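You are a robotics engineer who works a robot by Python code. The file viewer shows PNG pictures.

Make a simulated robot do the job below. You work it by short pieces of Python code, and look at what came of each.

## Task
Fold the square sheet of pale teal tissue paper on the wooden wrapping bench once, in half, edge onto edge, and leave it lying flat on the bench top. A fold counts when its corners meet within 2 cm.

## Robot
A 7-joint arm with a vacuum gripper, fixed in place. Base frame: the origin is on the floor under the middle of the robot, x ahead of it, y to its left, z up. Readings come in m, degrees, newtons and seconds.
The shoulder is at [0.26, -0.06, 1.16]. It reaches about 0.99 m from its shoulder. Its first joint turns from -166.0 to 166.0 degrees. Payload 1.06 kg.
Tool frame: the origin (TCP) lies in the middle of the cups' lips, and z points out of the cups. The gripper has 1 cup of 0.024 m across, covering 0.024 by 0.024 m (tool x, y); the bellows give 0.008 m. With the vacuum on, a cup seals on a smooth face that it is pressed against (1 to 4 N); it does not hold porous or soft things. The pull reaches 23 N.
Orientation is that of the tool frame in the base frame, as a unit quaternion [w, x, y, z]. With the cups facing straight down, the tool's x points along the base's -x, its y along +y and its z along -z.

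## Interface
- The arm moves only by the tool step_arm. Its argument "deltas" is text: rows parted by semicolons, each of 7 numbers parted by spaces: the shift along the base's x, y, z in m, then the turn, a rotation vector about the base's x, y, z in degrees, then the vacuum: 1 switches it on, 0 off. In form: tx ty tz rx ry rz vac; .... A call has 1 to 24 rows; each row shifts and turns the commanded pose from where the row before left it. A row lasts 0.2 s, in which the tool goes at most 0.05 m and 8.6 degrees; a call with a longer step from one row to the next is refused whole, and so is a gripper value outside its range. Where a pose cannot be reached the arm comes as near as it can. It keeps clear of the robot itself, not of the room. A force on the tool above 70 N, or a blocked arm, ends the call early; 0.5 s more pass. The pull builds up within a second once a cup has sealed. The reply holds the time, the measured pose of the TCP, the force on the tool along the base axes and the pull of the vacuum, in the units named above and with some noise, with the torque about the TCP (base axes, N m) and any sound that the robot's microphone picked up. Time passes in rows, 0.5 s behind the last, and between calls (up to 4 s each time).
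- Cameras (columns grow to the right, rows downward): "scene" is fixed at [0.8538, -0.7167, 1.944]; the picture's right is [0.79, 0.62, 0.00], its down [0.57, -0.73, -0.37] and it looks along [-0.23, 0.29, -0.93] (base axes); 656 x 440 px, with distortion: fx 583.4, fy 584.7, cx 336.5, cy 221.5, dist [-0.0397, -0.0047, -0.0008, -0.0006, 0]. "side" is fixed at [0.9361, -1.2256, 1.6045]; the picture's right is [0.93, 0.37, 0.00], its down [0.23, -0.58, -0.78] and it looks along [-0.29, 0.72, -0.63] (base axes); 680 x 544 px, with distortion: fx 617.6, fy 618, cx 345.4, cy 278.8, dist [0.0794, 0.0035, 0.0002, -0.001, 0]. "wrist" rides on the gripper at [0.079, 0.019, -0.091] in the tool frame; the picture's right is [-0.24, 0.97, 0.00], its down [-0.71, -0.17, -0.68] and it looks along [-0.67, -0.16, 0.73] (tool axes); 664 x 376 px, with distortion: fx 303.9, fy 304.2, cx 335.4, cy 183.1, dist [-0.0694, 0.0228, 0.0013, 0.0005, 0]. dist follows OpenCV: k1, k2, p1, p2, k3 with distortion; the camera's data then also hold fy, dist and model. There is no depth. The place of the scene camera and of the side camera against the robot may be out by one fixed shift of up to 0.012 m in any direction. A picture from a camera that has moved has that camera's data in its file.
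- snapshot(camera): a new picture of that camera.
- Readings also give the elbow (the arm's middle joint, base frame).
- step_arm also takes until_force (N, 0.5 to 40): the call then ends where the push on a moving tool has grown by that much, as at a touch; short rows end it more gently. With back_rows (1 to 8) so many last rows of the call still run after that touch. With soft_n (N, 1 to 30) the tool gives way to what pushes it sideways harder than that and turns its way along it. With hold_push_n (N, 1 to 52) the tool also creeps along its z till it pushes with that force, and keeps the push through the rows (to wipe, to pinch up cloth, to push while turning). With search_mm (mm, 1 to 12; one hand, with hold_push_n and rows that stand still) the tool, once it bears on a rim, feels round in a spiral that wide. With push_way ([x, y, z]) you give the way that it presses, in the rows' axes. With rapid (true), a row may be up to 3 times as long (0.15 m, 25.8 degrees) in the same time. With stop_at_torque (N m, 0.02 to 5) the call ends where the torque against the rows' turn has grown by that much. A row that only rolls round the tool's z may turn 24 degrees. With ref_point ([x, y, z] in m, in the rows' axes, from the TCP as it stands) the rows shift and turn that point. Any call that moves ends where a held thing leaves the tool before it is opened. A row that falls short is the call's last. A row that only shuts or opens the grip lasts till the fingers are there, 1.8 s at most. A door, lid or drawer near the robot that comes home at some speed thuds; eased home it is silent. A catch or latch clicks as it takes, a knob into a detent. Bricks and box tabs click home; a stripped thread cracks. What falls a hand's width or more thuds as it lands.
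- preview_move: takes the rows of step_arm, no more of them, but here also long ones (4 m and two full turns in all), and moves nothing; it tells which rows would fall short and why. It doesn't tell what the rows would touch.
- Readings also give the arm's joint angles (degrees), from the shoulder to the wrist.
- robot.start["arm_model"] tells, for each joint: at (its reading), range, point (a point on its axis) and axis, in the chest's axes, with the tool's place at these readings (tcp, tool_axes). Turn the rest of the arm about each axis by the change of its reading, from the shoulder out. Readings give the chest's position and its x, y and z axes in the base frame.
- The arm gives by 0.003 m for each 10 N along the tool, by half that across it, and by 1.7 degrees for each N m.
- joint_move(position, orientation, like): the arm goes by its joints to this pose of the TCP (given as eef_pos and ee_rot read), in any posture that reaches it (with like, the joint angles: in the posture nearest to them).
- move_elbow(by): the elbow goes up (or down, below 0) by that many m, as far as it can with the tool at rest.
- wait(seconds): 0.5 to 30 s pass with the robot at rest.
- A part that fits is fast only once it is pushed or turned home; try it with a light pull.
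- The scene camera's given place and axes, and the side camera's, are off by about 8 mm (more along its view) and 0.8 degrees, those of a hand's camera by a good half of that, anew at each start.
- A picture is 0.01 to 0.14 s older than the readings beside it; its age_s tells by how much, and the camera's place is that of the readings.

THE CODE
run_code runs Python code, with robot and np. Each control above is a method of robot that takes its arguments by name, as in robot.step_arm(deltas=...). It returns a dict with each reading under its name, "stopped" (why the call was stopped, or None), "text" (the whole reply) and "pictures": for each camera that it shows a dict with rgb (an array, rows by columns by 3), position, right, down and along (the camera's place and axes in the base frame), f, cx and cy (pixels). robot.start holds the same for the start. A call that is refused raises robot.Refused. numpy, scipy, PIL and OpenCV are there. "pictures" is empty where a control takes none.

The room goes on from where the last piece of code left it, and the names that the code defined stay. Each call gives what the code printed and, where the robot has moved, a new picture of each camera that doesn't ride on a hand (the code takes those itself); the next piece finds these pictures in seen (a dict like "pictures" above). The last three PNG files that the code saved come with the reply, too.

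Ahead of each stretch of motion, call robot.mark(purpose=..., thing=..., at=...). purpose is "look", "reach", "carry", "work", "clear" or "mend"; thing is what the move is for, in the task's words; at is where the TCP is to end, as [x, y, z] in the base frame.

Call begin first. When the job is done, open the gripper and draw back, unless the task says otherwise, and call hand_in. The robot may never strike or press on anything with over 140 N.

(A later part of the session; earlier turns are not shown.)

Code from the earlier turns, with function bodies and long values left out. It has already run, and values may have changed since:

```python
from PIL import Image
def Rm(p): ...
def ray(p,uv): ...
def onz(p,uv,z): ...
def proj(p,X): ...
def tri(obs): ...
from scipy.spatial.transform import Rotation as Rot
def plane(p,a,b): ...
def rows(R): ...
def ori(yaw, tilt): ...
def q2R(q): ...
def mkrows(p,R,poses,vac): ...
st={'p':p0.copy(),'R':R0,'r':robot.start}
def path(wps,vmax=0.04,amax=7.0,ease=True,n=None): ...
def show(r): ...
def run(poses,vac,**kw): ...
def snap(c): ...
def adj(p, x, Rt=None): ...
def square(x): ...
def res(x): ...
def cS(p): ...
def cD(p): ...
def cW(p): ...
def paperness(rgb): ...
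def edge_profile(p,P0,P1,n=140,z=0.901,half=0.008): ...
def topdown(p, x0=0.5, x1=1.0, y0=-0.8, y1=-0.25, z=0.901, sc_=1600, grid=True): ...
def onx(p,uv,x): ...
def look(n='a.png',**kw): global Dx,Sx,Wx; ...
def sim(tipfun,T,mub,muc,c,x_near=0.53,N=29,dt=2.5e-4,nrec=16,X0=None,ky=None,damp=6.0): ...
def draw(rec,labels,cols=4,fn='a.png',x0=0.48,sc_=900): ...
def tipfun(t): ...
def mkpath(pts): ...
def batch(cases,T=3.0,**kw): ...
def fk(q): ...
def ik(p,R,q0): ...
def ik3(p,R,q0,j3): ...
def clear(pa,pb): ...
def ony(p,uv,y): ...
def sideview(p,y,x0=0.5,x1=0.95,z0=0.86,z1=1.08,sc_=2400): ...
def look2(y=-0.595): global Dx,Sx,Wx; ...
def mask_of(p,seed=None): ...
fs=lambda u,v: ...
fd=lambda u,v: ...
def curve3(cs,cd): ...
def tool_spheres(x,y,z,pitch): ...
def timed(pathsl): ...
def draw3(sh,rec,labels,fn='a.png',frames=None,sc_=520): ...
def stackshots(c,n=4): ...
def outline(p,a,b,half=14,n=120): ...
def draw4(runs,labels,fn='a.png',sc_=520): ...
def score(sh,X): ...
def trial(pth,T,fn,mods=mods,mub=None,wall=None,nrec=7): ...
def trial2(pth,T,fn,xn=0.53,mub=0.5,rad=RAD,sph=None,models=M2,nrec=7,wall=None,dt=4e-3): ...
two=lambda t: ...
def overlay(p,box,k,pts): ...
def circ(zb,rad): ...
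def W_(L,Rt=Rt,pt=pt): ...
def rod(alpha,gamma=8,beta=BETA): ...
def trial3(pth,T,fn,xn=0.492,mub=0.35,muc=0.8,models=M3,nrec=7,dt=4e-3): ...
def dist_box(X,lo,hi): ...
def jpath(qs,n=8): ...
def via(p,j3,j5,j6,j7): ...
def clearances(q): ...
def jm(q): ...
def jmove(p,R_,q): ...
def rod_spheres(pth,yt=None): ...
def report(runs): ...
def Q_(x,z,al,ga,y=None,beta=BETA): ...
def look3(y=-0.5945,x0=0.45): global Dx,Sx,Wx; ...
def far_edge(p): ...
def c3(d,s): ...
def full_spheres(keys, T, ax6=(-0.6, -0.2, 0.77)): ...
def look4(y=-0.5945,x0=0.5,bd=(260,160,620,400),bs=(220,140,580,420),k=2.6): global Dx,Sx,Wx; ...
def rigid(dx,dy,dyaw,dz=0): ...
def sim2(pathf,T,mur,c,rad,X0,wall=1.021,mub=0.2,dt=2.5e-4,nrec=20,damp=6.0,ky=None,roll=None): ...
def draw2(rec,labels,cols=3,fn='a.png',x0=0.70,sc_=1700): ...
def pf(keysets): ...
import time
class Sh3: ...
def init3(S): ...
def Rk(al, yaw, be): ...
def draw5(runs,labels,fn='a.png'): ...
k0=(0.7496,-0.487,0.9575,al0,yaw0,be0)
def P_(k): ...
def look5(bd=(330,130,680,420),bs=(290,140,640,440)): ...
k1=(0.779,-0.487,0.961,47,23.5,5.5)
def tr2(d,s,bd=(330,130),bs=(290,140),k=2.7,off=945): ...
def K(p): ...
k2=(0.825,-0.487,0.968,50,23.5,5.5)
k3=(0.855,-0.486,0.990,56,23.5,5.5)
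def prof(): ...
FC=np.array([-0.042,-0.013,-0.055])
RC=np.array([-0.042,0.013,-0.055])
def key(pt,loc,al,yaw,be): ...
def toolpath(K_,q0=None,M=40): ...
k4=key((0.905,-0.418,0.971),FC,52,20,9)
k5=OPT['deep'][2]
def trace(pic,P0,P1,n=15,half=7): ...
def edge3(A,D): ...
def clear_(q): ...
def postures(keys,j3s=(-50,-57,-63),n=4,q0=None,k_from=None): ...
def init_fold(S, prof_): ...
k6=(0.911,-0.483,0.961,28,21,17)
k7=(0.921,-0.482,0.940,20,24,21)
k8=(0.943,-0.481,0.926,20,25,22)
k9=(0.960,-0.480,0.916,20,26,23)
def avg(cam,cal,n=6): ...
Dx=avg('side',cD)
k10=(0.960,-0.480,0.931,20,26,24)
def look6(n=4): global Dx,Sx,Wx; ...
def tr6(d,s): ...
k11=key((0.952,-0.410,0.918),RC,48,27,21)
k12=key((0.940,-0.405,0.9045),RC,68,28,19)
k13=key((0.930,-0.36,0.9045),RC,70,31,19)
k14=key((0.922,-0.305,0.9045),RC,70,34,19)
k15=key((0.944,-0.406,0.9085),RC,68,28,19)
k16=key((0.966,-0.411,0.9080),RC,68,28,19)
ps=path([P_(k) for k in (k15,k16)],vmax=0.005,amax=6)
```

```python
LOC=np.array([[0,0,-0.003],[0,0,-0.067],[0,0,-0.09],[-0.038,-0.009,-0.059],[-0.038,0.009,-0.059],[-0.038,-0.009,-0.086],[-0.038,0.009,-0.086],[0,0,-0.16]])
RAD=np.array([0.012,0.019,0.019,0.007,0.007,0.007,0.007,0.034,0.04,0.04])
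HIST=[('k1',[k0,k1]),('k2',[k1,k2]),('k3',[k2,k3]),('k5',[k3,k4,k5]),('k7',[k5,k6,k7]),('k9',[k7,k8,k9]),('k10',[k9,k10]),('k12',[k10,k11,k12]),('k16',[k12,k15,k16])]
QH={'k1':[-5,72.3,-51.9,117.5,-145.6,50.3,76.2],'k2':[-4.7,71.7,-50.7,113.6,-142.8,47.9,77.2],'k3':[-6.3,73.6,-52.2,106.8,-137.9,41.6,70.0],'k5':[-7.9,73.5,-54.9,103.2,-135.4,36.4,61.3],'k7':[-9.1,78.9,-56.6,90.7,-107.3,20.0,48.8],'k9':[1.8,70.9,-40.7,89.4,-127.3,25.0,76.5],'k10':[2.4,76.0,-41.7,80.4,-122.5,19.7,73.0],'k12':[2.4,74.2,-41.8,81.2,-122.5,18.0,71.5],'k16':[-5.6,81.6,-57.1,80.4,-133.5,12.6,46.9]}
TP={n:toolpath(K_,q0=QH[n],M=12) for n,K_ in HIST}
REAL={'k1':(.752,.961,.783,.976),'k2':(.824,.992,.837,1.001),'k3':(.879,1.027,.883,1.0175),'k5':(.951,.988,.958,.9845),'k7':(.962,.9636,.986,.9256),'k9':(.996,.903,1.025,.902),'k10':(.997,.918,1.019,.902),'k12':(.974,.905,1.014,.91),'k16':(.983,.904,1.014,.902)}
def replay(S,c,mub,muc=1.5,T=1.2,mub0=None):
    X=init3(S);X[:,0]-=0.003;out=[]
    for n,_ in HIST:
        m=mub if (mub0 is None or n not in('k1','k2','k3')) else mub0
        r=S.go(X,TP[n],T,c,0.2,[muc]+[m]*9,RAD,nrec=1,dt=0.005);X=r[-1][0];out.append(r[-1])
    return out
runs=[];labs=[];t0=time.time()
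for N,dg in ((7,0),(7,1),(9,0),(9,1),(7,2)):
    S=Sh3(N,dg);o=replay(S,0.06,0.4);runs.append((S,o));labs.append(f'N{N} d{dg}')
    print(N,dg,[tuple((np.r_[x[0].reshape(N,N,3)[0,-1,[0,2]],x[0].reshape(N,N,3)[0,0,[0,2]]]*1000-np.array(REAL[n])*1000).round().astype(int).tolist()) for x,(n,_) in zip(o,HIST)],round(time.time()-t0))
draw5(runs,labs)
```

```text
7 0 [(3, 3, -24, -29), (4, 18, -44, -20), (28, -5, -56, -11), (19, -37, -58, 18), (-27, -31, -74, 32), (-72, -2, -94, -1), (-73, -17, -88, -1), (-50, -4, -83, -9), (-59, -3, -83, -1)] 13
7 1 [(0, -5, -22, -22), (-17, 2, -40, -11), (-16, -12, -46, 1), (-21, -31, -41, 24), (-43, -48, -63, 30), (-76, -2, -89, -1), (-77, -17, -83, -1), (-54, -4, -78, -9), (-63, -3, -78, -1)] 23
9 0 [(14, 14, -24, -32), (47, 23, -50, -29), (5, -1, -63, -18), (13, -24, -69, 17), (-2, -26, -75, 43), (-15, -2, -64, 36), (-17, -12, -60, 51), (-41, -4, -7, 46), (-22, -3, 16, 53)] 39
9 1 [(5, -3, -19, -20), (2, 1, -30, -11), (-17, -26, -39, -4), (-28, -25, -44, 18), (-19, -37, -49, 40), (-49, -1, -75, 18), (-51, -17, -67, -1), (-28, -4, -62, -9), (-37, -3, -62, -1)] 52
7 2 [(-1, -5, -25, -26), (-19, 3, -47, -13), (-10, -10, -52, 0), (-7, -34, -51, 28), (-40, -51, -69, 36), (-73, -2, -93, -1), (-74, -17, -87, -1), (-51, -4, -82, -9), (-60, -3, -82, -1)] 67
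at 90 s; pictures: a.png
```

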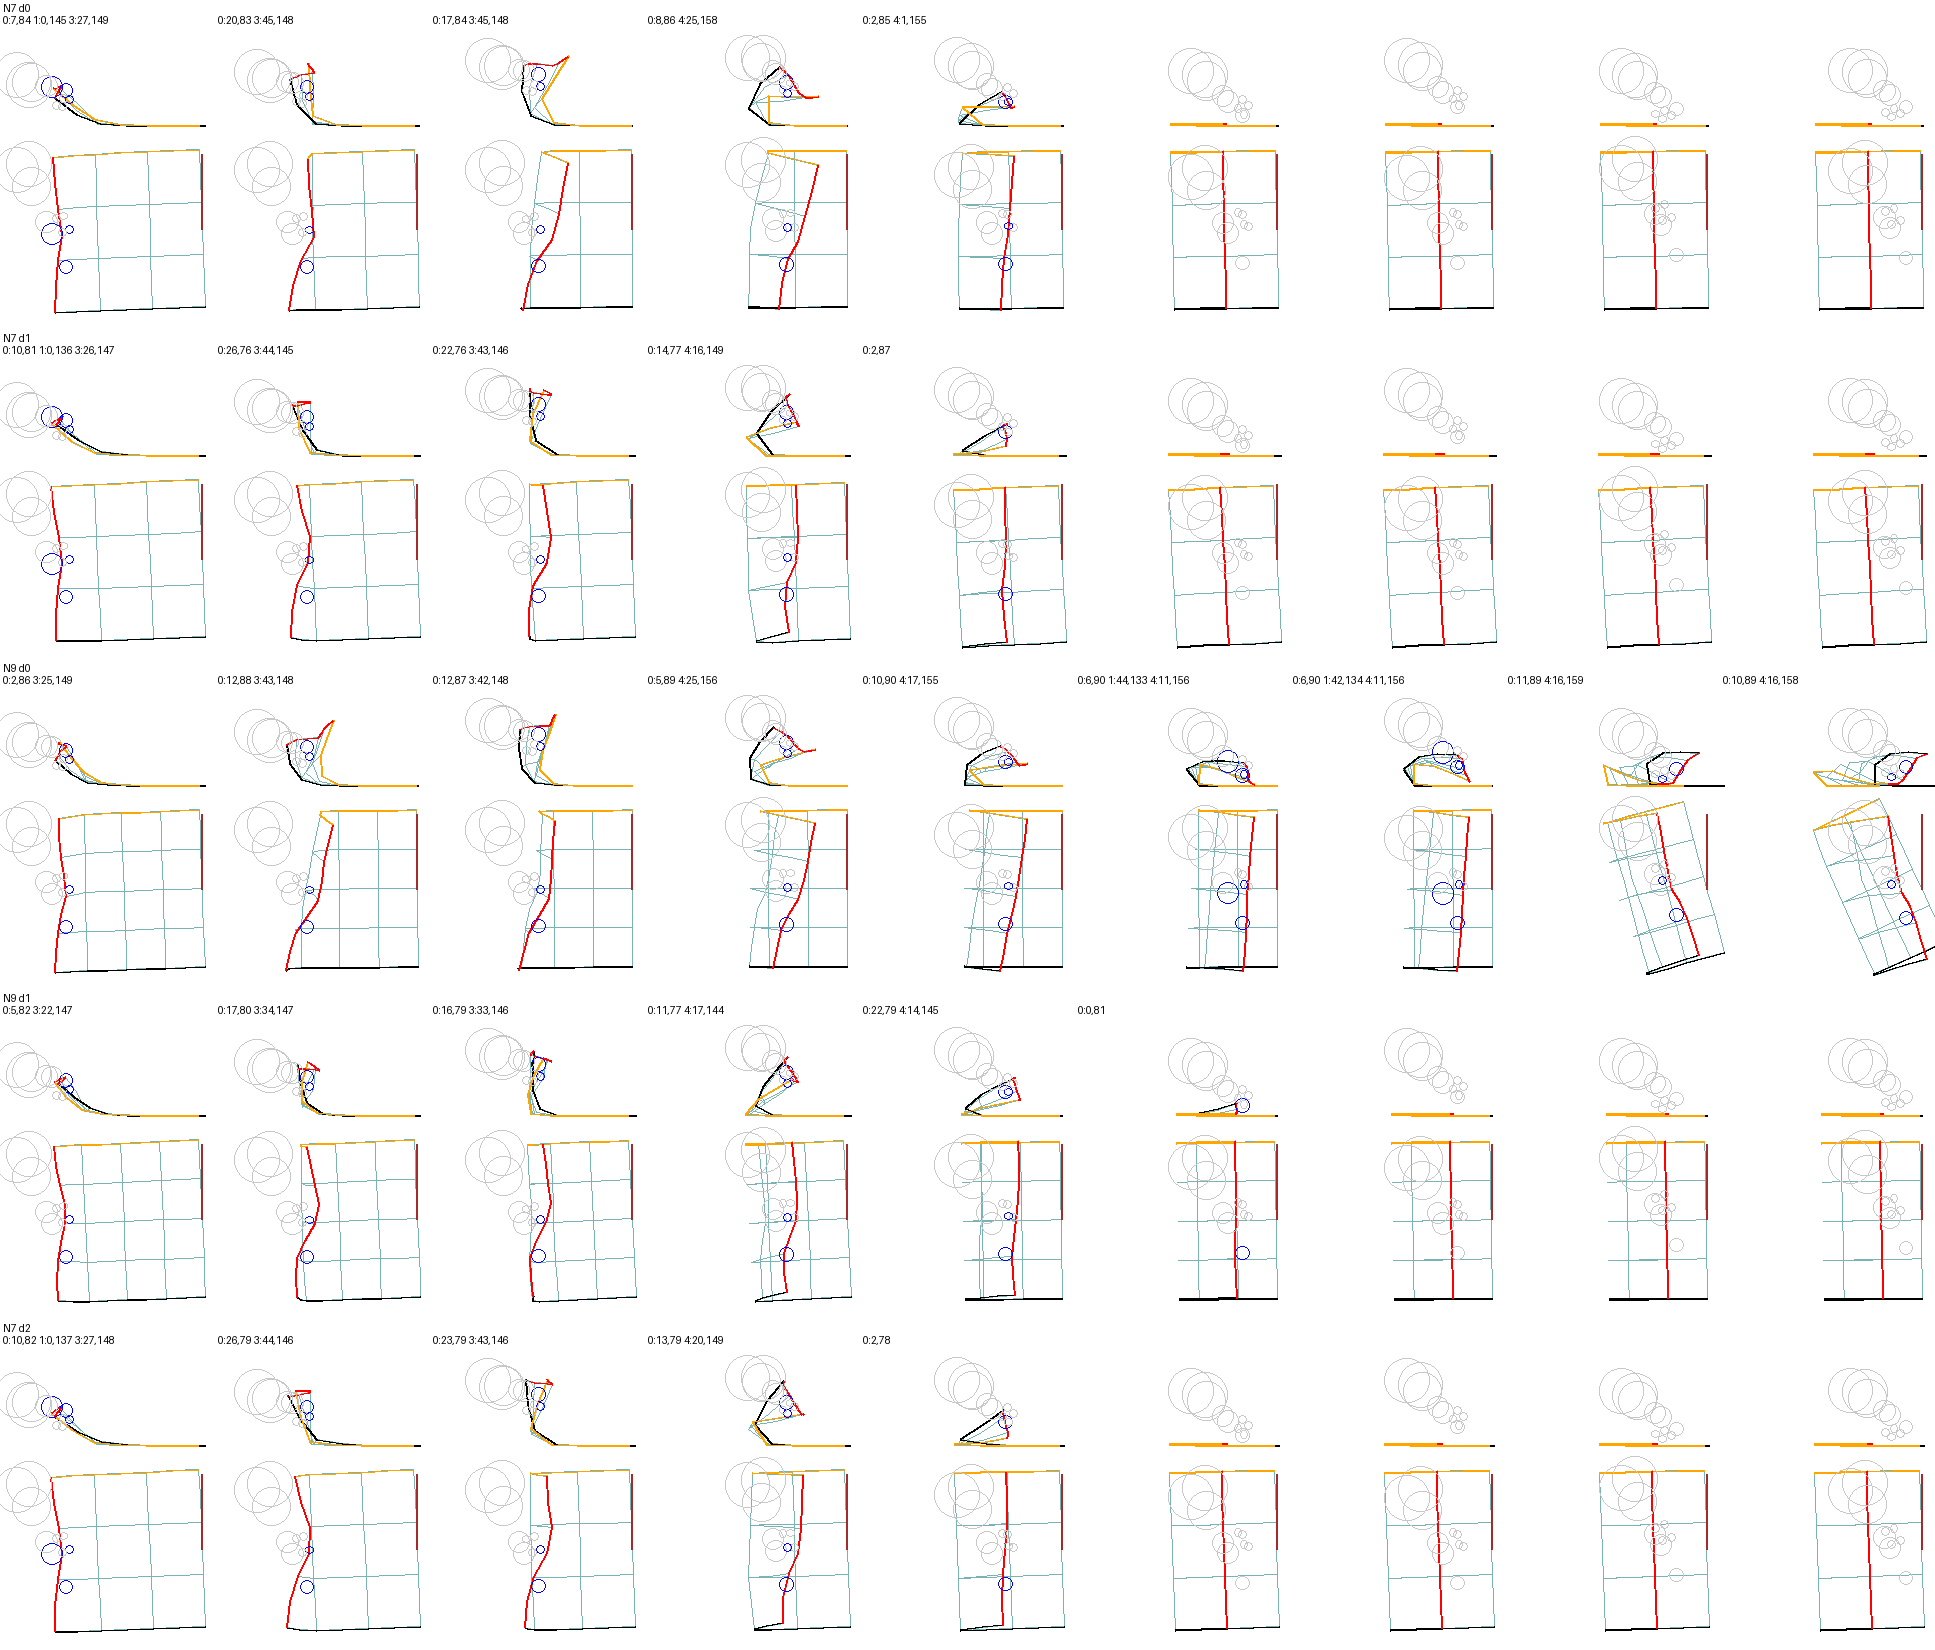

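```python
def minnorm(q,poses,W=np.ones(7),lam=1e-3,sub=3):
    q=np.array(q,float);out=[]
    for p,R in poses:
        for _ in range(sub):
            a,b,pts,axs=fk(q);J=np.vstack([np.cross(axs,a-pts).T,0.3*axs.T]);e=np.r_[p-a,0.3*Rot.from_matrix(R.as_matrix()@b.T).as_rotvec()]
            Jw=J*W;q=q+np.degrees(W*(Jw.T@np.linalg.solve(Jw@Jw.T+lam**2*np.eye(6),e)))
        out.append(q.copy())
    return out
def fine(K_,n=10):
    K_=np.array(K_);return [P_(K_[i]*(1-a)+K_[i+1]*a) for i in range(len(K_)-1) for a in np.linspace(0,1,n+1)[1:]]
names=[n for n,_ in HIST];qend=[QH[n] for n in names[1:]]+[st['r']['joint angles']]
for (n,K_),qe in zip(HIST,qend): print(n,minnorm(QH[n],fine(K_))[-1].round(0),np.round(qe))
RCp=(0.966,-0.411,0.9085)
for seq in ([(68,36,17),(70,40,10),(70,40,4)],[(55,34,18),(55,38,10),(55,38,3)]):
    Ks=[key(RCp,RC,*s) for s in seq];qs=minnorm(st['r']['joint angles'],fine([k16]+Ks))
    for i in (4,9,19,29): print(qs[i].round(0),clear_(qs[i]))
    print(np.round(Ks[-1],3))
```

```text
k1 [  -4.   72.  -50.  113. -143.   48.   77.] [  -5.   72.  -51.  114. -143.   48.   77.]
k2 [  -6.   74.  -52.  107. -138.   42.   70.] [  -6.   74.  -52.  107. -138.   42.   70.]
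k3 [  -8.   74.  -55.  103. -136.   36.   62.] [  -8.   74.  -55.  103. -135.   36.   61.]
k5 [  -9.   79.  -56.   90. -107.   21.   48.] [  -9.   79.  -57.   91. -107.   20.   49.]
k7 [   2.   71.  -41.   89. -128.   24.   77.] [   2.   71.  -41.   89. -127.   25.   76.]
k9 [   3.   76.  -41.   80. -122.   20.   72.] [   2.   76.  -42.   80. -122.   20.   73.]
k10 [   2.   75.  -42.   81. -122.   18.   72.] [   2.   74.  -42.   81. -122.   18.   72.]
k12 [  -6.   82.  -58.   80. -133.   12.   48.] [  -6.   82.  -57.   80. -134.   13.   47.]
k16 [  -5.   87.  -63.   74. -126.    6.   45.] [  -5.   86.  -62.   74. -126.    7.   44.]
[  -2.   82.  -55.   74. -135.   13.   45.] wc [ 0.898 -0.309  0.994] e [-0.71 -0.59  0.38] hous 0.939 fore 0.971 cam [ 0.911 -0.43   1.035] box 0.908
[   0.   80.  -51.   74. -143.   19.   47.] wc [ 0.89  -0.313  0.992] e [-0.66 -0.63  0.41] hous 0.937 fore 0.971 cam [ 0.911 -0.433  1.035] box 0.909
[  -1.   81.  -52.   76. -146.   28.   49.] wc [ 0.879 -0.31   0.977] e [-0.62 -0.63  0.47] hous 0.919 fore 0.959 cam [ 0.907 -0.422  1.034] box 0.908
[  -3.   84.  -55.   78. -140.   33.   48.] wc [ 0.875 -0.305  0.962] e [-0.66 -0.59  0.47] hous 0.905 fore 0.945 cam [ 0.898 -0.412  1.03 ] box 0.908
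[ 1.002 -0.457  0.948 70.    40.     4.   ]
[  -2.   82.  -54.   75. -132.   14.   49.] wc [ 0.896 -0.311  0.994] e [-0.75 -0.58  0.33] hous 0.941 fore 0.969 cam [ 0.899 -0.435  1.028] box 0.908
[   2.   78.  -47.   76. -139.   20.   54.] wc [ 0.886 -0.316  0.993] e [-0.73 -0.61  0.31] hous 0.940 fore 0.966 cam [ 0.889 -0.442  1.02 ] box 0.909
[   1.   79.  -47.   78. -143.   30.   58.] wc [ 0.873 -0.314  0.975] e [-0.69 -0.62  0.38] hous 0.920 fore 0.952 cam [ 0.882 -0.436  1.017] box 0.908
[  -1.   82.  -50.   79. -137.   37.   57.] wc [ 0.869 -0.308  0.958] e [-0.72 -0.59  0.38] hous 0.903 fore 0.935 cam [ 0.874 -0.425  1.012] box 0.908
[ 0.991 -0.464  0.947 55.    38.     3.   ]
at 90 s; pictures: none, as the robot has not moved
```

```python
def lowpt(q):
    a,b,pts,axs=fk(q);wc=pts[5];e=axs[5];dn=e*e[2]-np.array([0,0,1.]);dn/=np.linalg.norm(dn)
    return (wc-0.047*e+0.04*dn).round(3),(wc+0.03*e+0.04*dn).round(3)
for seq in ([(48,36,20),(50,36,13),(55,35,7)],[(42,34,21),(45,34,14),(50,33,8)]):
    Ks=[key(RCp,RC,*s) for s in seq];qs=minnorm(st['r']['joint angles'],fine([k16]+Ks))
    for i in (0,4,9,14,19,24,29): print(qs[i].round(0),lowpt(qs[i]),clear_(qs[i])[25:])
    print(np.round(Ks,3))
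```

```text
[  -4.   85.  -60.   74. -127.    9.   45.] (array([ 0.928, -0.29 ,  0.942]), array([ 0.87 , -0.332,  0.969]))  e [-0.76 -0.55  0.34] hous 0.942 fore 0.971 cam [ 0.908 -0.431  1.033] box 0.908
[   0.   80.  -50.   75. -135.   16.   51.] (array([ 0.919, -0.294,  0.943]), array([ 0.861, -0.34 ,  0.966]))  e [-0.75 -0.59  0.3 ] hous 0.943 fore 0.969 cam [ 0.895 -0.44   1.024] box 0.908
[   6.   76.  -41.   76. -144.   22.   58.] (array([ 0.906, -0.301,  0.944]), array([ 0.851, -0.35 ,  0.964]))  e [-0.72 -0.64  0.27] hous 0.944 fore 0.966 cam [ 0.88  -0.452  1.011] box 0.909
[   4.   77.  -43.   77. -143.   25.   58.] (array([ 0.903, -0.297,  0.936]), array([ 0.848, -0.346,  0.958]))  e [-0.72 -0.63  0.28] hous 0.936 fore 0.960 cam [ 0.878 -0.446  1.011] box 0.908
[   3.   78.  -44.   77. -140.   28.   58.] (array([ 0.901, -0.294,  0.928]), array([ 0.845, -0.342,  0.951]))  e [-0.73 -0.62  0.3 ] hous 0.928 fore 0.953 cam [ 0.876 -0.441  1.011] box 0.909
[   1.   79.  -47.   78. -137.   30.   56.] (array([ 0.901, -0.291,  0.921]), array([ 0.844, -0.336,  0.945]))  e [-0.74 -0.6   0.31] hous 0.921 fore 0.948 cam [ 0.877 -0.434  1.013] box 0.908
[  -1.   81.  -49.   78. -134.   32.   53.] (array([ 0.902, -0.287,  0.915]), array([ 0.844, -0.331,  0.939]))  e [-0.76 -0.58  0.31] hous 0.915 fore 0.941 cam [ 0.877 -0.426  1.015] box 0.908
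[[ 0.989 -0.475  0.927 48.    36.    20.   ]
 [ 0.989 -0.472  0.936 50.    36.    13.   ]
 [ 0.989 -0.468  0.943 55.    35.     7.   ]]
[  -4.   85.  -60.   74. -127.    8.   46.] (array([ 0.928, -0.29 ,  0.942]), array([ 0.87 , -0.332,  0.968]))  e [-0.76 -0.55  0.34] hous 0.942 fore 0.971 cam [ 0.906 -0.431  1.032] box 0.908
[  -0.   80.  -50.   75. -133.   15.   52.] (array([ 0.92 , -0.294,  0.944]), array([ 0.861, -0.339,  0.965]))  e [-0.77 -0.58  0.27] hous 0.944 fore 0.967 cam [ 0.889 -0.441  1.02 ] box 0.907
[   6.   75.  -40.   76. -140.   21.   61.] (array([ 0.91 , -0.301,  0.946]), array([ 0.851, -0.348,  0.962]))  e [-0.76 -0.61  0.21] hous 0.946 fore 0.964 cam [ 0.871 -0.452  1.001] box 0.909
[   4.   77.  -42.   77. -139.   24.   61.] (array([ 0.907, -0.297,  0.938]), array([ 0.848, -0.343,  0.956]))  e [-0.76 -0.6   0.24] hous 0.938 fore 0.958 cam [ 0.87  -0.447  1.003] box 0.908
[   3.   78.  -44.   78. -137.   27.   60.] (array([ 0.905, -0.294,  0.93 ]), array([ 0.846, -0.339,  0.95 ]))  e [-0.76 -0.59  0.25] hous 0.930 fore 0.952 cam [ 0.869 -0.442  1.004] box 0.909
[   1.   79.  -46.   78. -134.   29.   58.] (array([ 0.905, -0.29 ,  0.924]), array([ 0.845, -0.334,  0.944]))  e [-0.77 -0.57  0.26] hous 0.924 fore 0.946 cam [ 0.869 -0.435  1.006] box 0.908
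[  -1.   81.  -48.   79. -131.   31.   56.] (array([ 0.906, -0.286,  0.917]), array([ 0.845, -0.329,  0.938]))  e [-0.79 -0.56  0.27] hous 0.917 fore 0.940 cam [ 0.87  -0.429  1.008] box 0.908
[[ 0.984 -0.477  0.924 42.    34.    21.   ]
 [ 0.984 -0.475  0.933 45.    34.    14.   ]
 [ 0.984 -0.471  0.941 50.    33.     8.   ]]
at 90 s; pictures: none, as the robot has not moved
```

```python
k17=key(RCp,RC,48,36,20);k18=key(RCp,RC,52,36,10)
robot.mark(purpose='work',thing='rounded left end of the fold in the tissue paper',at=[float(v) for v in k18[:3]])
ps=path([P_(k) for k in (k17,k18)],vmax=0.005,amax=3.5);print(len(ps))
qs=minnorm(st['r']['joint angles'],ps);print(qs[-1].round(0),lowpt(qs[-1]))
print(robot.preview_move(deltas=rows(mkrows(st['p'],st['R'],ps,0)))['text'])
run(ps,0);look6();print(lowpt(np.array(st['r']['joint angles'])))
```

```text
11
[   1.   79.  -46.   78. -138.   31.   56.] (array([ 0.9  , -0.292,  0.921]), array([ 0.843, -0.338,  0.945]))
every row is in reach
time: 92.5 | eef_pos: [0.9901, -0.4704, 0.939] | ee_rot: [0.09, 0.531, -0.554, 0.635] | contact_force: [0.8, 0.8, 0.1] | torque: [0.03, 0.02, -0.02] | pull: 0.1 | joint angles: [0.7, 79.1, -46.8, 78.2, -138.1, 30.1, 57.1] | elbow: [0.6705, -0.0964, 1.2106] | joints allow a turn about the tool's z of: [180.0, -280.0] | chest position: [0.2611, -0.0007, 1.1601] | chest axes: [[1.0, 0.0, -0.0014], [0.0, 1.0, 0.0006], [0.0014, -0.0006, 1.0]]
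wc [ 0.876 -0.31   0.976] e [-0.73 -0.6   0.32] hous 0.924 fore 0.951 cam [ 0.876 -0.433  1.015] box 0.911
(array([ 0.9  , -0.29 ,  0.924]), array([ 0.844, -0.336,  0.948]))
at 93 s; pictures: scene, side, a.png, b.png, c.png
```

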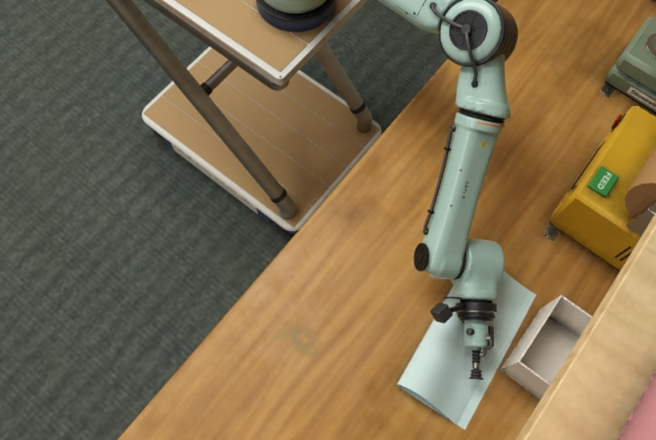

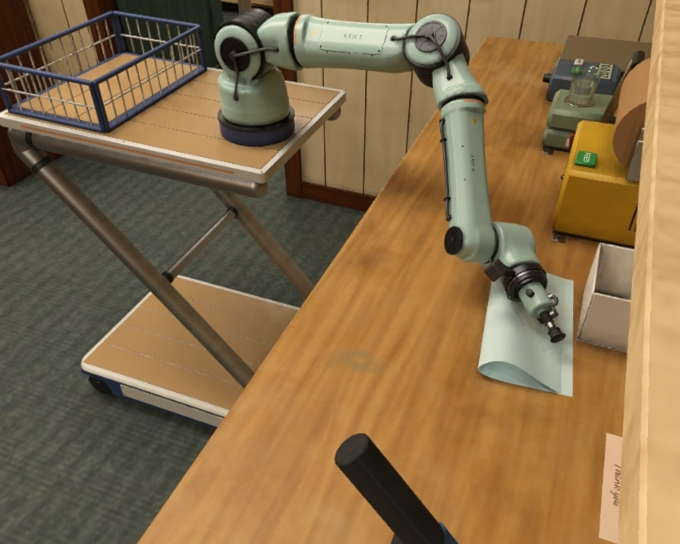

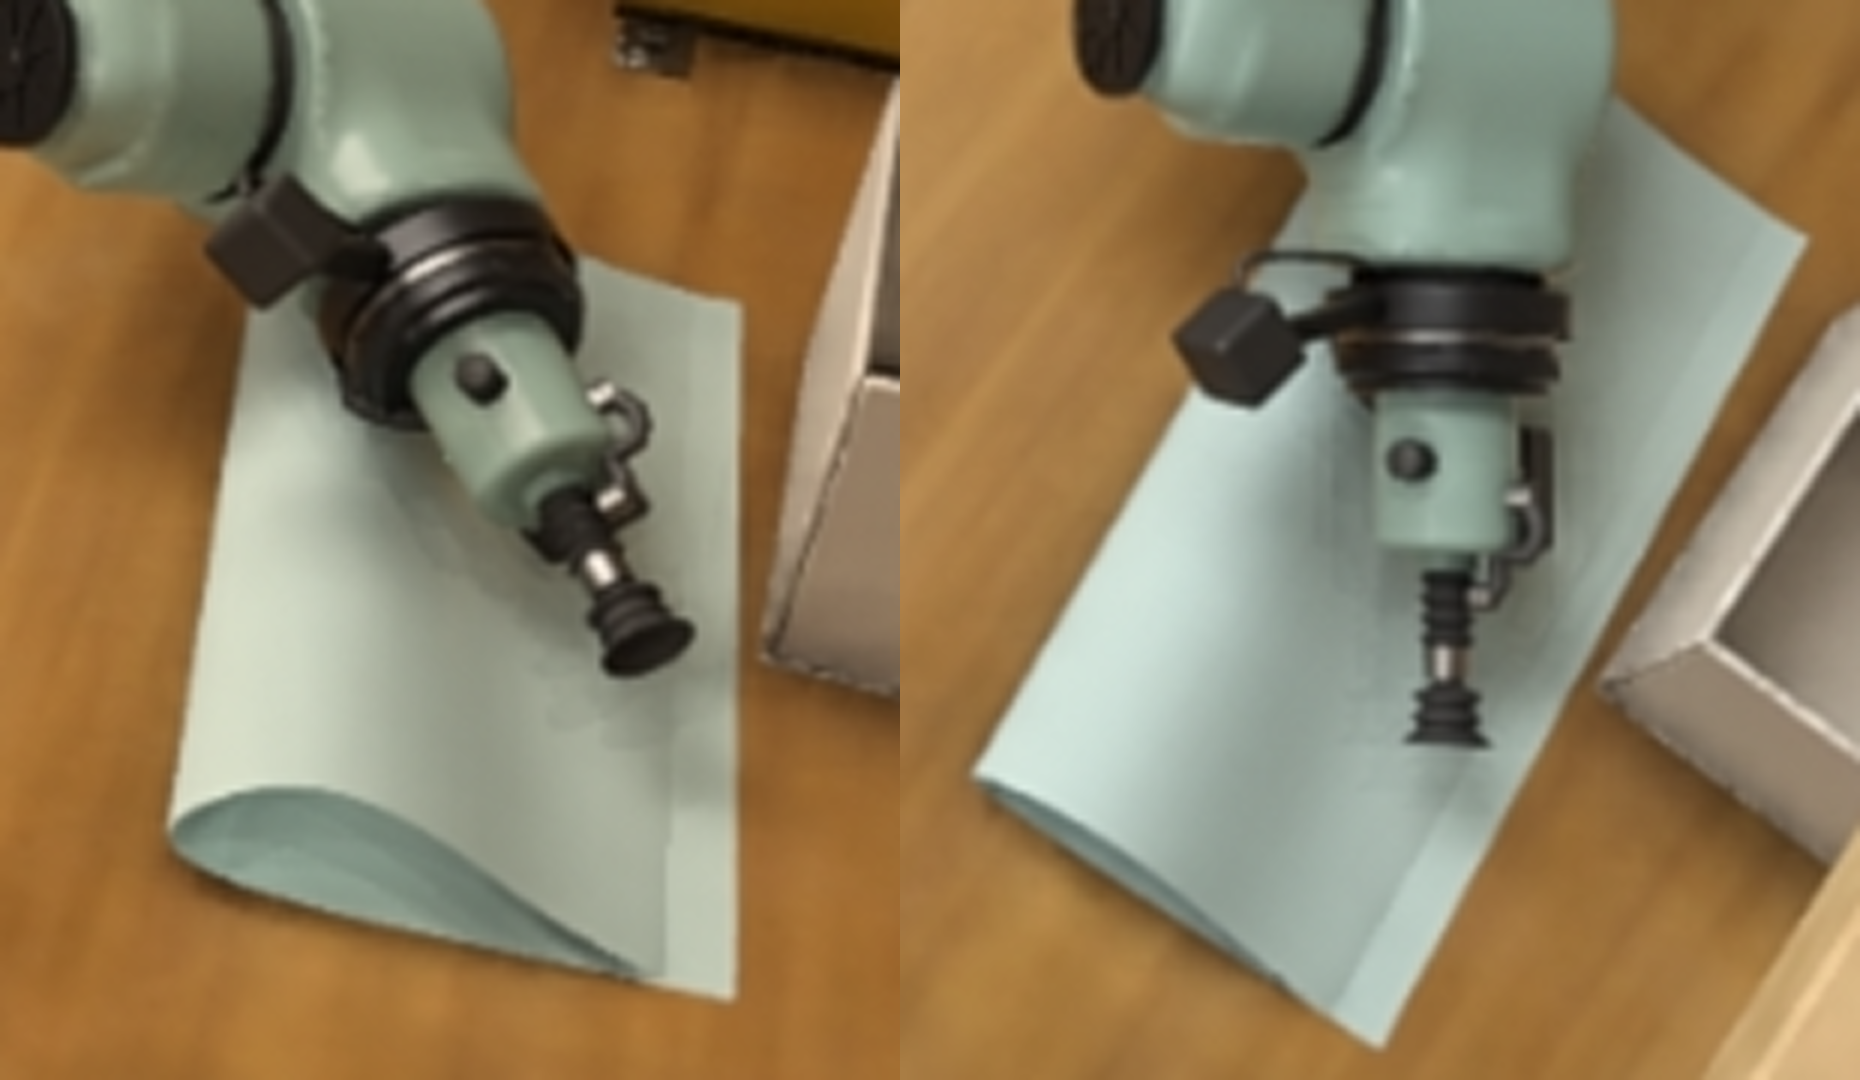

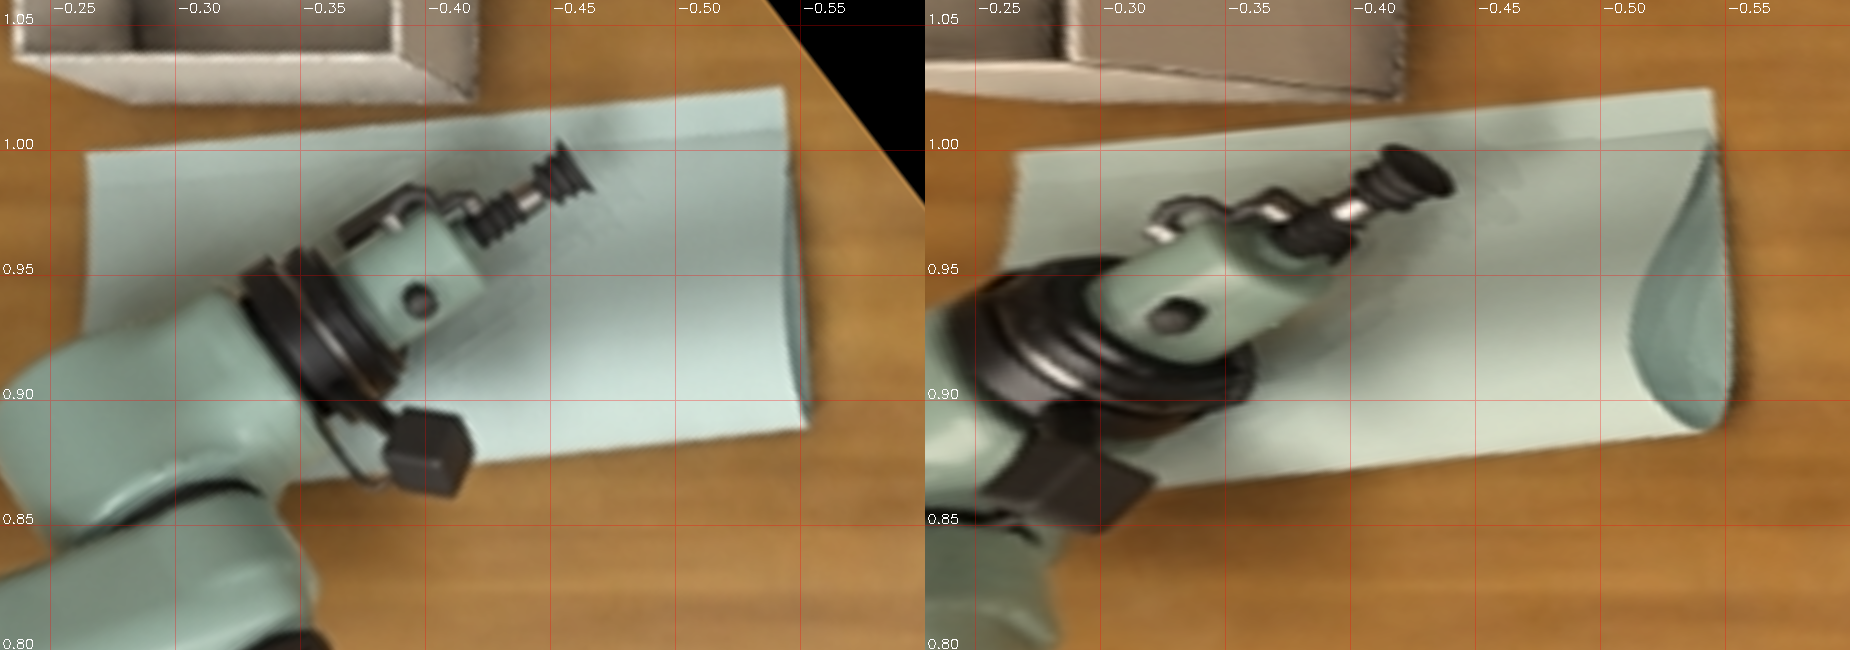

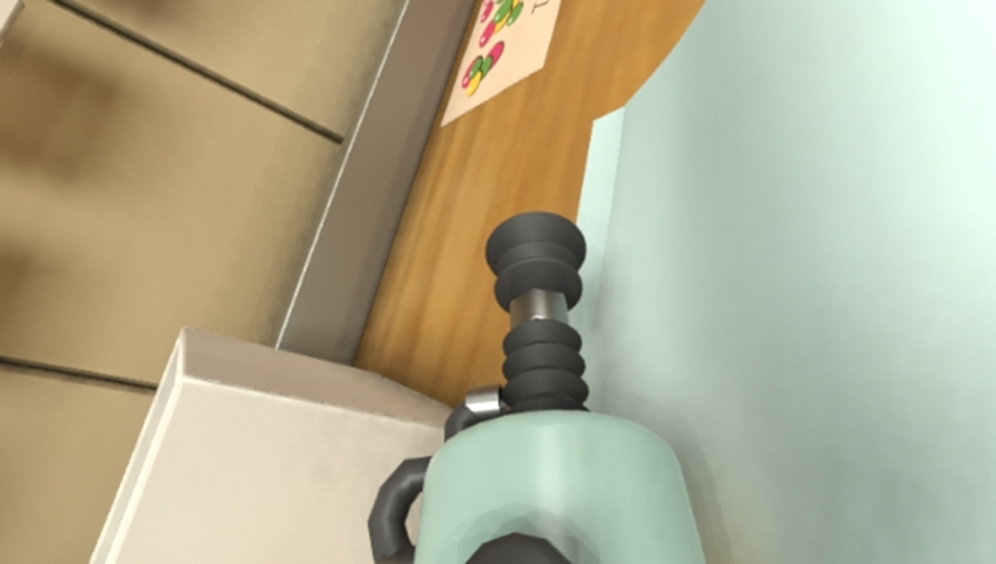

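```python
print('B',tr6((742,303),(1808,238)),'C',tr6((735,1000),(1382,1050)),'D',tr6((662,975),(1333,1015)),'apexR',tr6((168,832),(973,773)))
Image.fromarray(sideview(Dx,-0.55,x0=0.86,x1=1.04,z0=0.89,z1=0.96,sc_=8000)).save('a.png')
WC=np.array([0,0,-0.198])
for seq in ([((0.874,-0.31,0.976),58,33,-1),((0.868,-0.308,0.974),70,22,-4),((0.864,-0.306,0.972),80,16,-3),((0.864,-0.306,0.972),80,16,4),((0.864,-0.306,0.972),80,16,9)],
            [((0.874,-0.31,0.976),58,33,-1),((0.866,-0.308,0.975),80,24,-4),((0.860,-0.306,0.974),100,22,-3),((0.860,-0.306,0.973),100,22,4),((0.860,-0.306,0.972),100,22,9)]):
    Ks=[key(s[0],WC,*s[1:]) for s in seq];qs=minnorm(st['r']['joint angles'],fine([k18]+Ks))
    for i,k in zip((9,19,29,39,49),Ks):
        R_=Rk(*k[3:]);print(qs[i].round(0),lowpt(qs[i]),clear_(qs[i])[25:72],'RC',(k[:3]+R_.apply(RC)).round(3),'FC',(k[:3]+R_.apply(FC)).round(3),np.round(k[:3],3))
```

```text
B (array([ 0.99943565, -0.26341466,  0.89908142]), [array([-0.2, -0. ]), array([0.2, 0.1])]) C (array([ 1.02560425, -0.54263982,  0.89973077]), [array([0.3, 0. ]), array([-0.2, -0.1])]) D (array([ 1.00856893, -0.54380979,  0.90240749]), [array([0.5, 0.1]), array([-0.3, -0.2])]) apexR (array([ 0.88854616, -0.5545462 ,  0.91446751]), [array([0.1, 0. ]), array([-0.1, -0. ])])
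[  -3.   83.  -54.   80. -127.   37.   50.] (array([ 0.902, -0.292,  0.924]), array([ 0.84 , -0.332,  0.947]))  e [-0.8  -0.51  0.3 ] hous 0.924 fore 0.949 ca RC [ 0.962 -0.424  0.936] FC [ 0.98  -0.412  0.95 ] [ 0.982 -0.476  0.979]
[  -7.   86.  -58.   84. -107.   36.   27.] (array([ 0.907, -0.293,  0.928]), array([ 0.836, -0.321,  0.938]))  e [-0.92 -0.36  0.13] hous 0.928 fore 0.939 ca RC [ 0.925 -0.442  0.94 ] FC [ 0.947 -0.433  0.949] [ 0.942 -0.491  0.988]
[ -8.  86. -57.  85. -98.  36.  10.] (array([ 0.909, -0.293,  0.932]), array([ 0.835, -0.314,  0.932]))  e [-0.96 -0.28  0.  ] hous 0.932 fore 0.932 ca RC [ 0.899 -0.447  0.936] FC [ 0.923 -0.44   0.94 ] [ 0.919 -0.496  0.982]
[ -7.  85. -55.  85. -99.  30.  10.] (array([ 0.91 , -0.293,  0.932]), array([ 0.836, -0.314,  0.932]))  e [-0.96 -0.28 -0.01] hous 0.932 fore 0.931 ca RC [ 0.897 -0.442  0.919] FC [ 0.922 -0.435  0.923] [ 0.918 -0.496  0.958]
[  -6.   84.  -53.   85. -100.   27.    9.] (array([ 0.91 , -0.293,  0.933]), array([ 0.836, -0.314,  0.932]))  e [-0.96 -0.27 -0.02] hous 0.931 fore 0.930 ca RC [ 0.896 -0.437  0.907] FC [ 0.921 -0.43   0.911] [ 0.918 -0.494  0.941]
[  -3.   83.  -54.   80. -127.   37.   50.] (array([ 0.902, -0.292,  0.924]), array([ 0.84 , -0.332,  0.947]))  e [-0.8  -0.51  0.3 ] hous 0.924 fore 0.949 ca RC [ 0.962 -0.424  0.936] FC [ 0.98  -0.412  0.95 ] [ 0.982 -0.476  0.979]
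[  -8.   87.  -61.   84. -110.   33.   22.] (array([ 0.901, -0.293,  0.926]), array([ 0.831, -0.323,  0.942]))  e [-0.9  -0.38  0.21] hous 0.926 fore 0.944 ca RC [ 0.92  -0.443  0.941] FC [ 0.943 -0.433  0.946] [ 0.946 -0.488  0.989]
[ -10.   89.  -64.   86. -107.   30.    3.] (array([ 0.895, -0.292,  0.925]), array([ 0.825, -0.32 ,  0.942]))  e [-0.91 -0.35  0.22] hous 0.925 fore 0.943 ca RC [ 0.896 -0.448  0.942] FC [ 0.919 -0.438  0.938] [ 0.934 -0.489  0.984]
[  -9.   88.  -62.   86. -111.   25.    4.] (array([ 0.893, -0.292,  0.923]), array([ 0.824, -0.321,  0.941]))  e [-0.89 -0.38  0.24] hous 0.923 fore 0.943 ca RC [ 0.894 -0.443  0.924] FC [ 0.917 -0.433  0.92 ] [ 0.934 -0.489  0.959]
[  -8.   86.  -60.   85. -114.   22.    5.] (array([ 0.892, -0.291,  0.921]), array([ 0.824, -0.322,  0.941]))  e [-0.88 -0.4   0.25] hous 0.921 fore 0.943 ca RC [ 0.892 -0.439  0.911] FC [ 0.915 -0.429  0.907] [ 0.933 -0.487  0.941]
at 93 s; pictures: a.png
```

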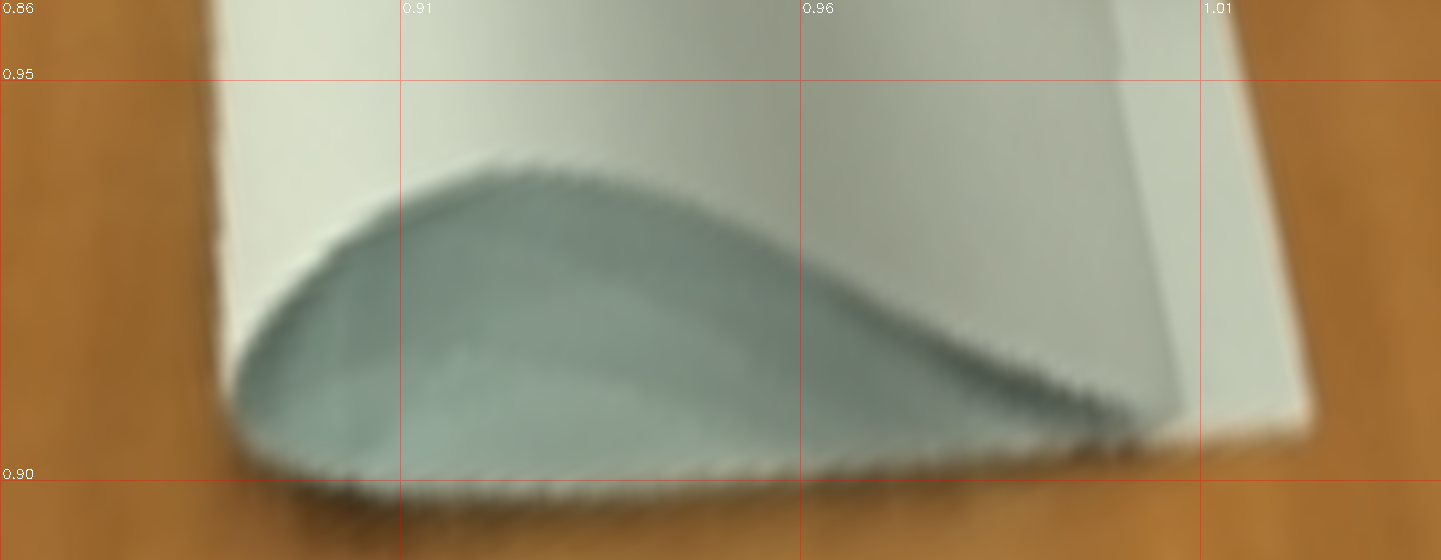

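```python
k19=key((0.875,-0.31,0.9745),WC,58,34,-2);k20=key((0.867,-0.308,0.974),WC,78,26,-5);k21=key((0.862,-0.306,0.973),WC,92,21,-4)
robot.mark(purpose='reach',thing='fold of the tissue paper',at=[float(v) for v in k21[:3]])
ps=path([P_(k) for k in (k19,k20,k21)],vmax=0.014,amax=5);print(len(ps))
qs=minnorm(st['r']['joint angles'],ps)
print([ (lowpt(q)[0][2]) for q in qs]);print(clear_(qs[-1]))
print(robot.preview_move(deltas=rows(mkrows(st['p'],st['R'],ps,0)))['text'])
run(ps,0);look6();print(lowpt(np.array(st['r']['joint angles'])))
```

```text
13
[np.float64(0.923), np.float64(0.926), np.float64(0.927), np.float64(0.923), np.float64(0.924), np.float64(0.926), np.float64(0.926), np.float64(0.925), np.float64(0.924), np.float64(0.926), np.float64(0.926), np.float64(0.926), np.float64(0.926)]
wc [ 0.862 -0.306  0.973] e [-0.92 -0.34  0.17] hous 0.926 fore 0.940 cam [ 0.875 -0.393  1.067] box 0.938
every row is in reach
time: 95.6 | eef_pos: [0.9326, -0.4917, 0.9863] | ee_rot: [0.425, 0.568, -0.377, 0.595] | contact_force: [0.5, -1.3, -0.5] | torque: [0.0, -0.01, -0.02] | pull: 0.1 | joint angles: [-10.0, 88.9, -63.1, 85.7, -104.5, 31.2, 8.0] | elbow: [0.6743, -0.0201, 1.1508] | joints allow a turn about the tool's z of: [210.0, -260.0] | chest position: [0.2611, -0.0006, 1.1601] | chest axes: [[1.0, 0.0, -0.0013], [0.0, 1.0, 0.0005], [0.0013, -0.0005, 1.0]]
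wc [ 0.862 -0.306  0.976] e [-0.92 -0.34  0.17] hous 0.929 fore 0.943 cam [ 0.875 -0.392  1.071] box 0.942
(array([ 0.899, -0.292,  0.929]), array([ 0.828, -0.318,  0.942]))
at 97 s; pictures: scene, side, a.png, b.png, c.png
```

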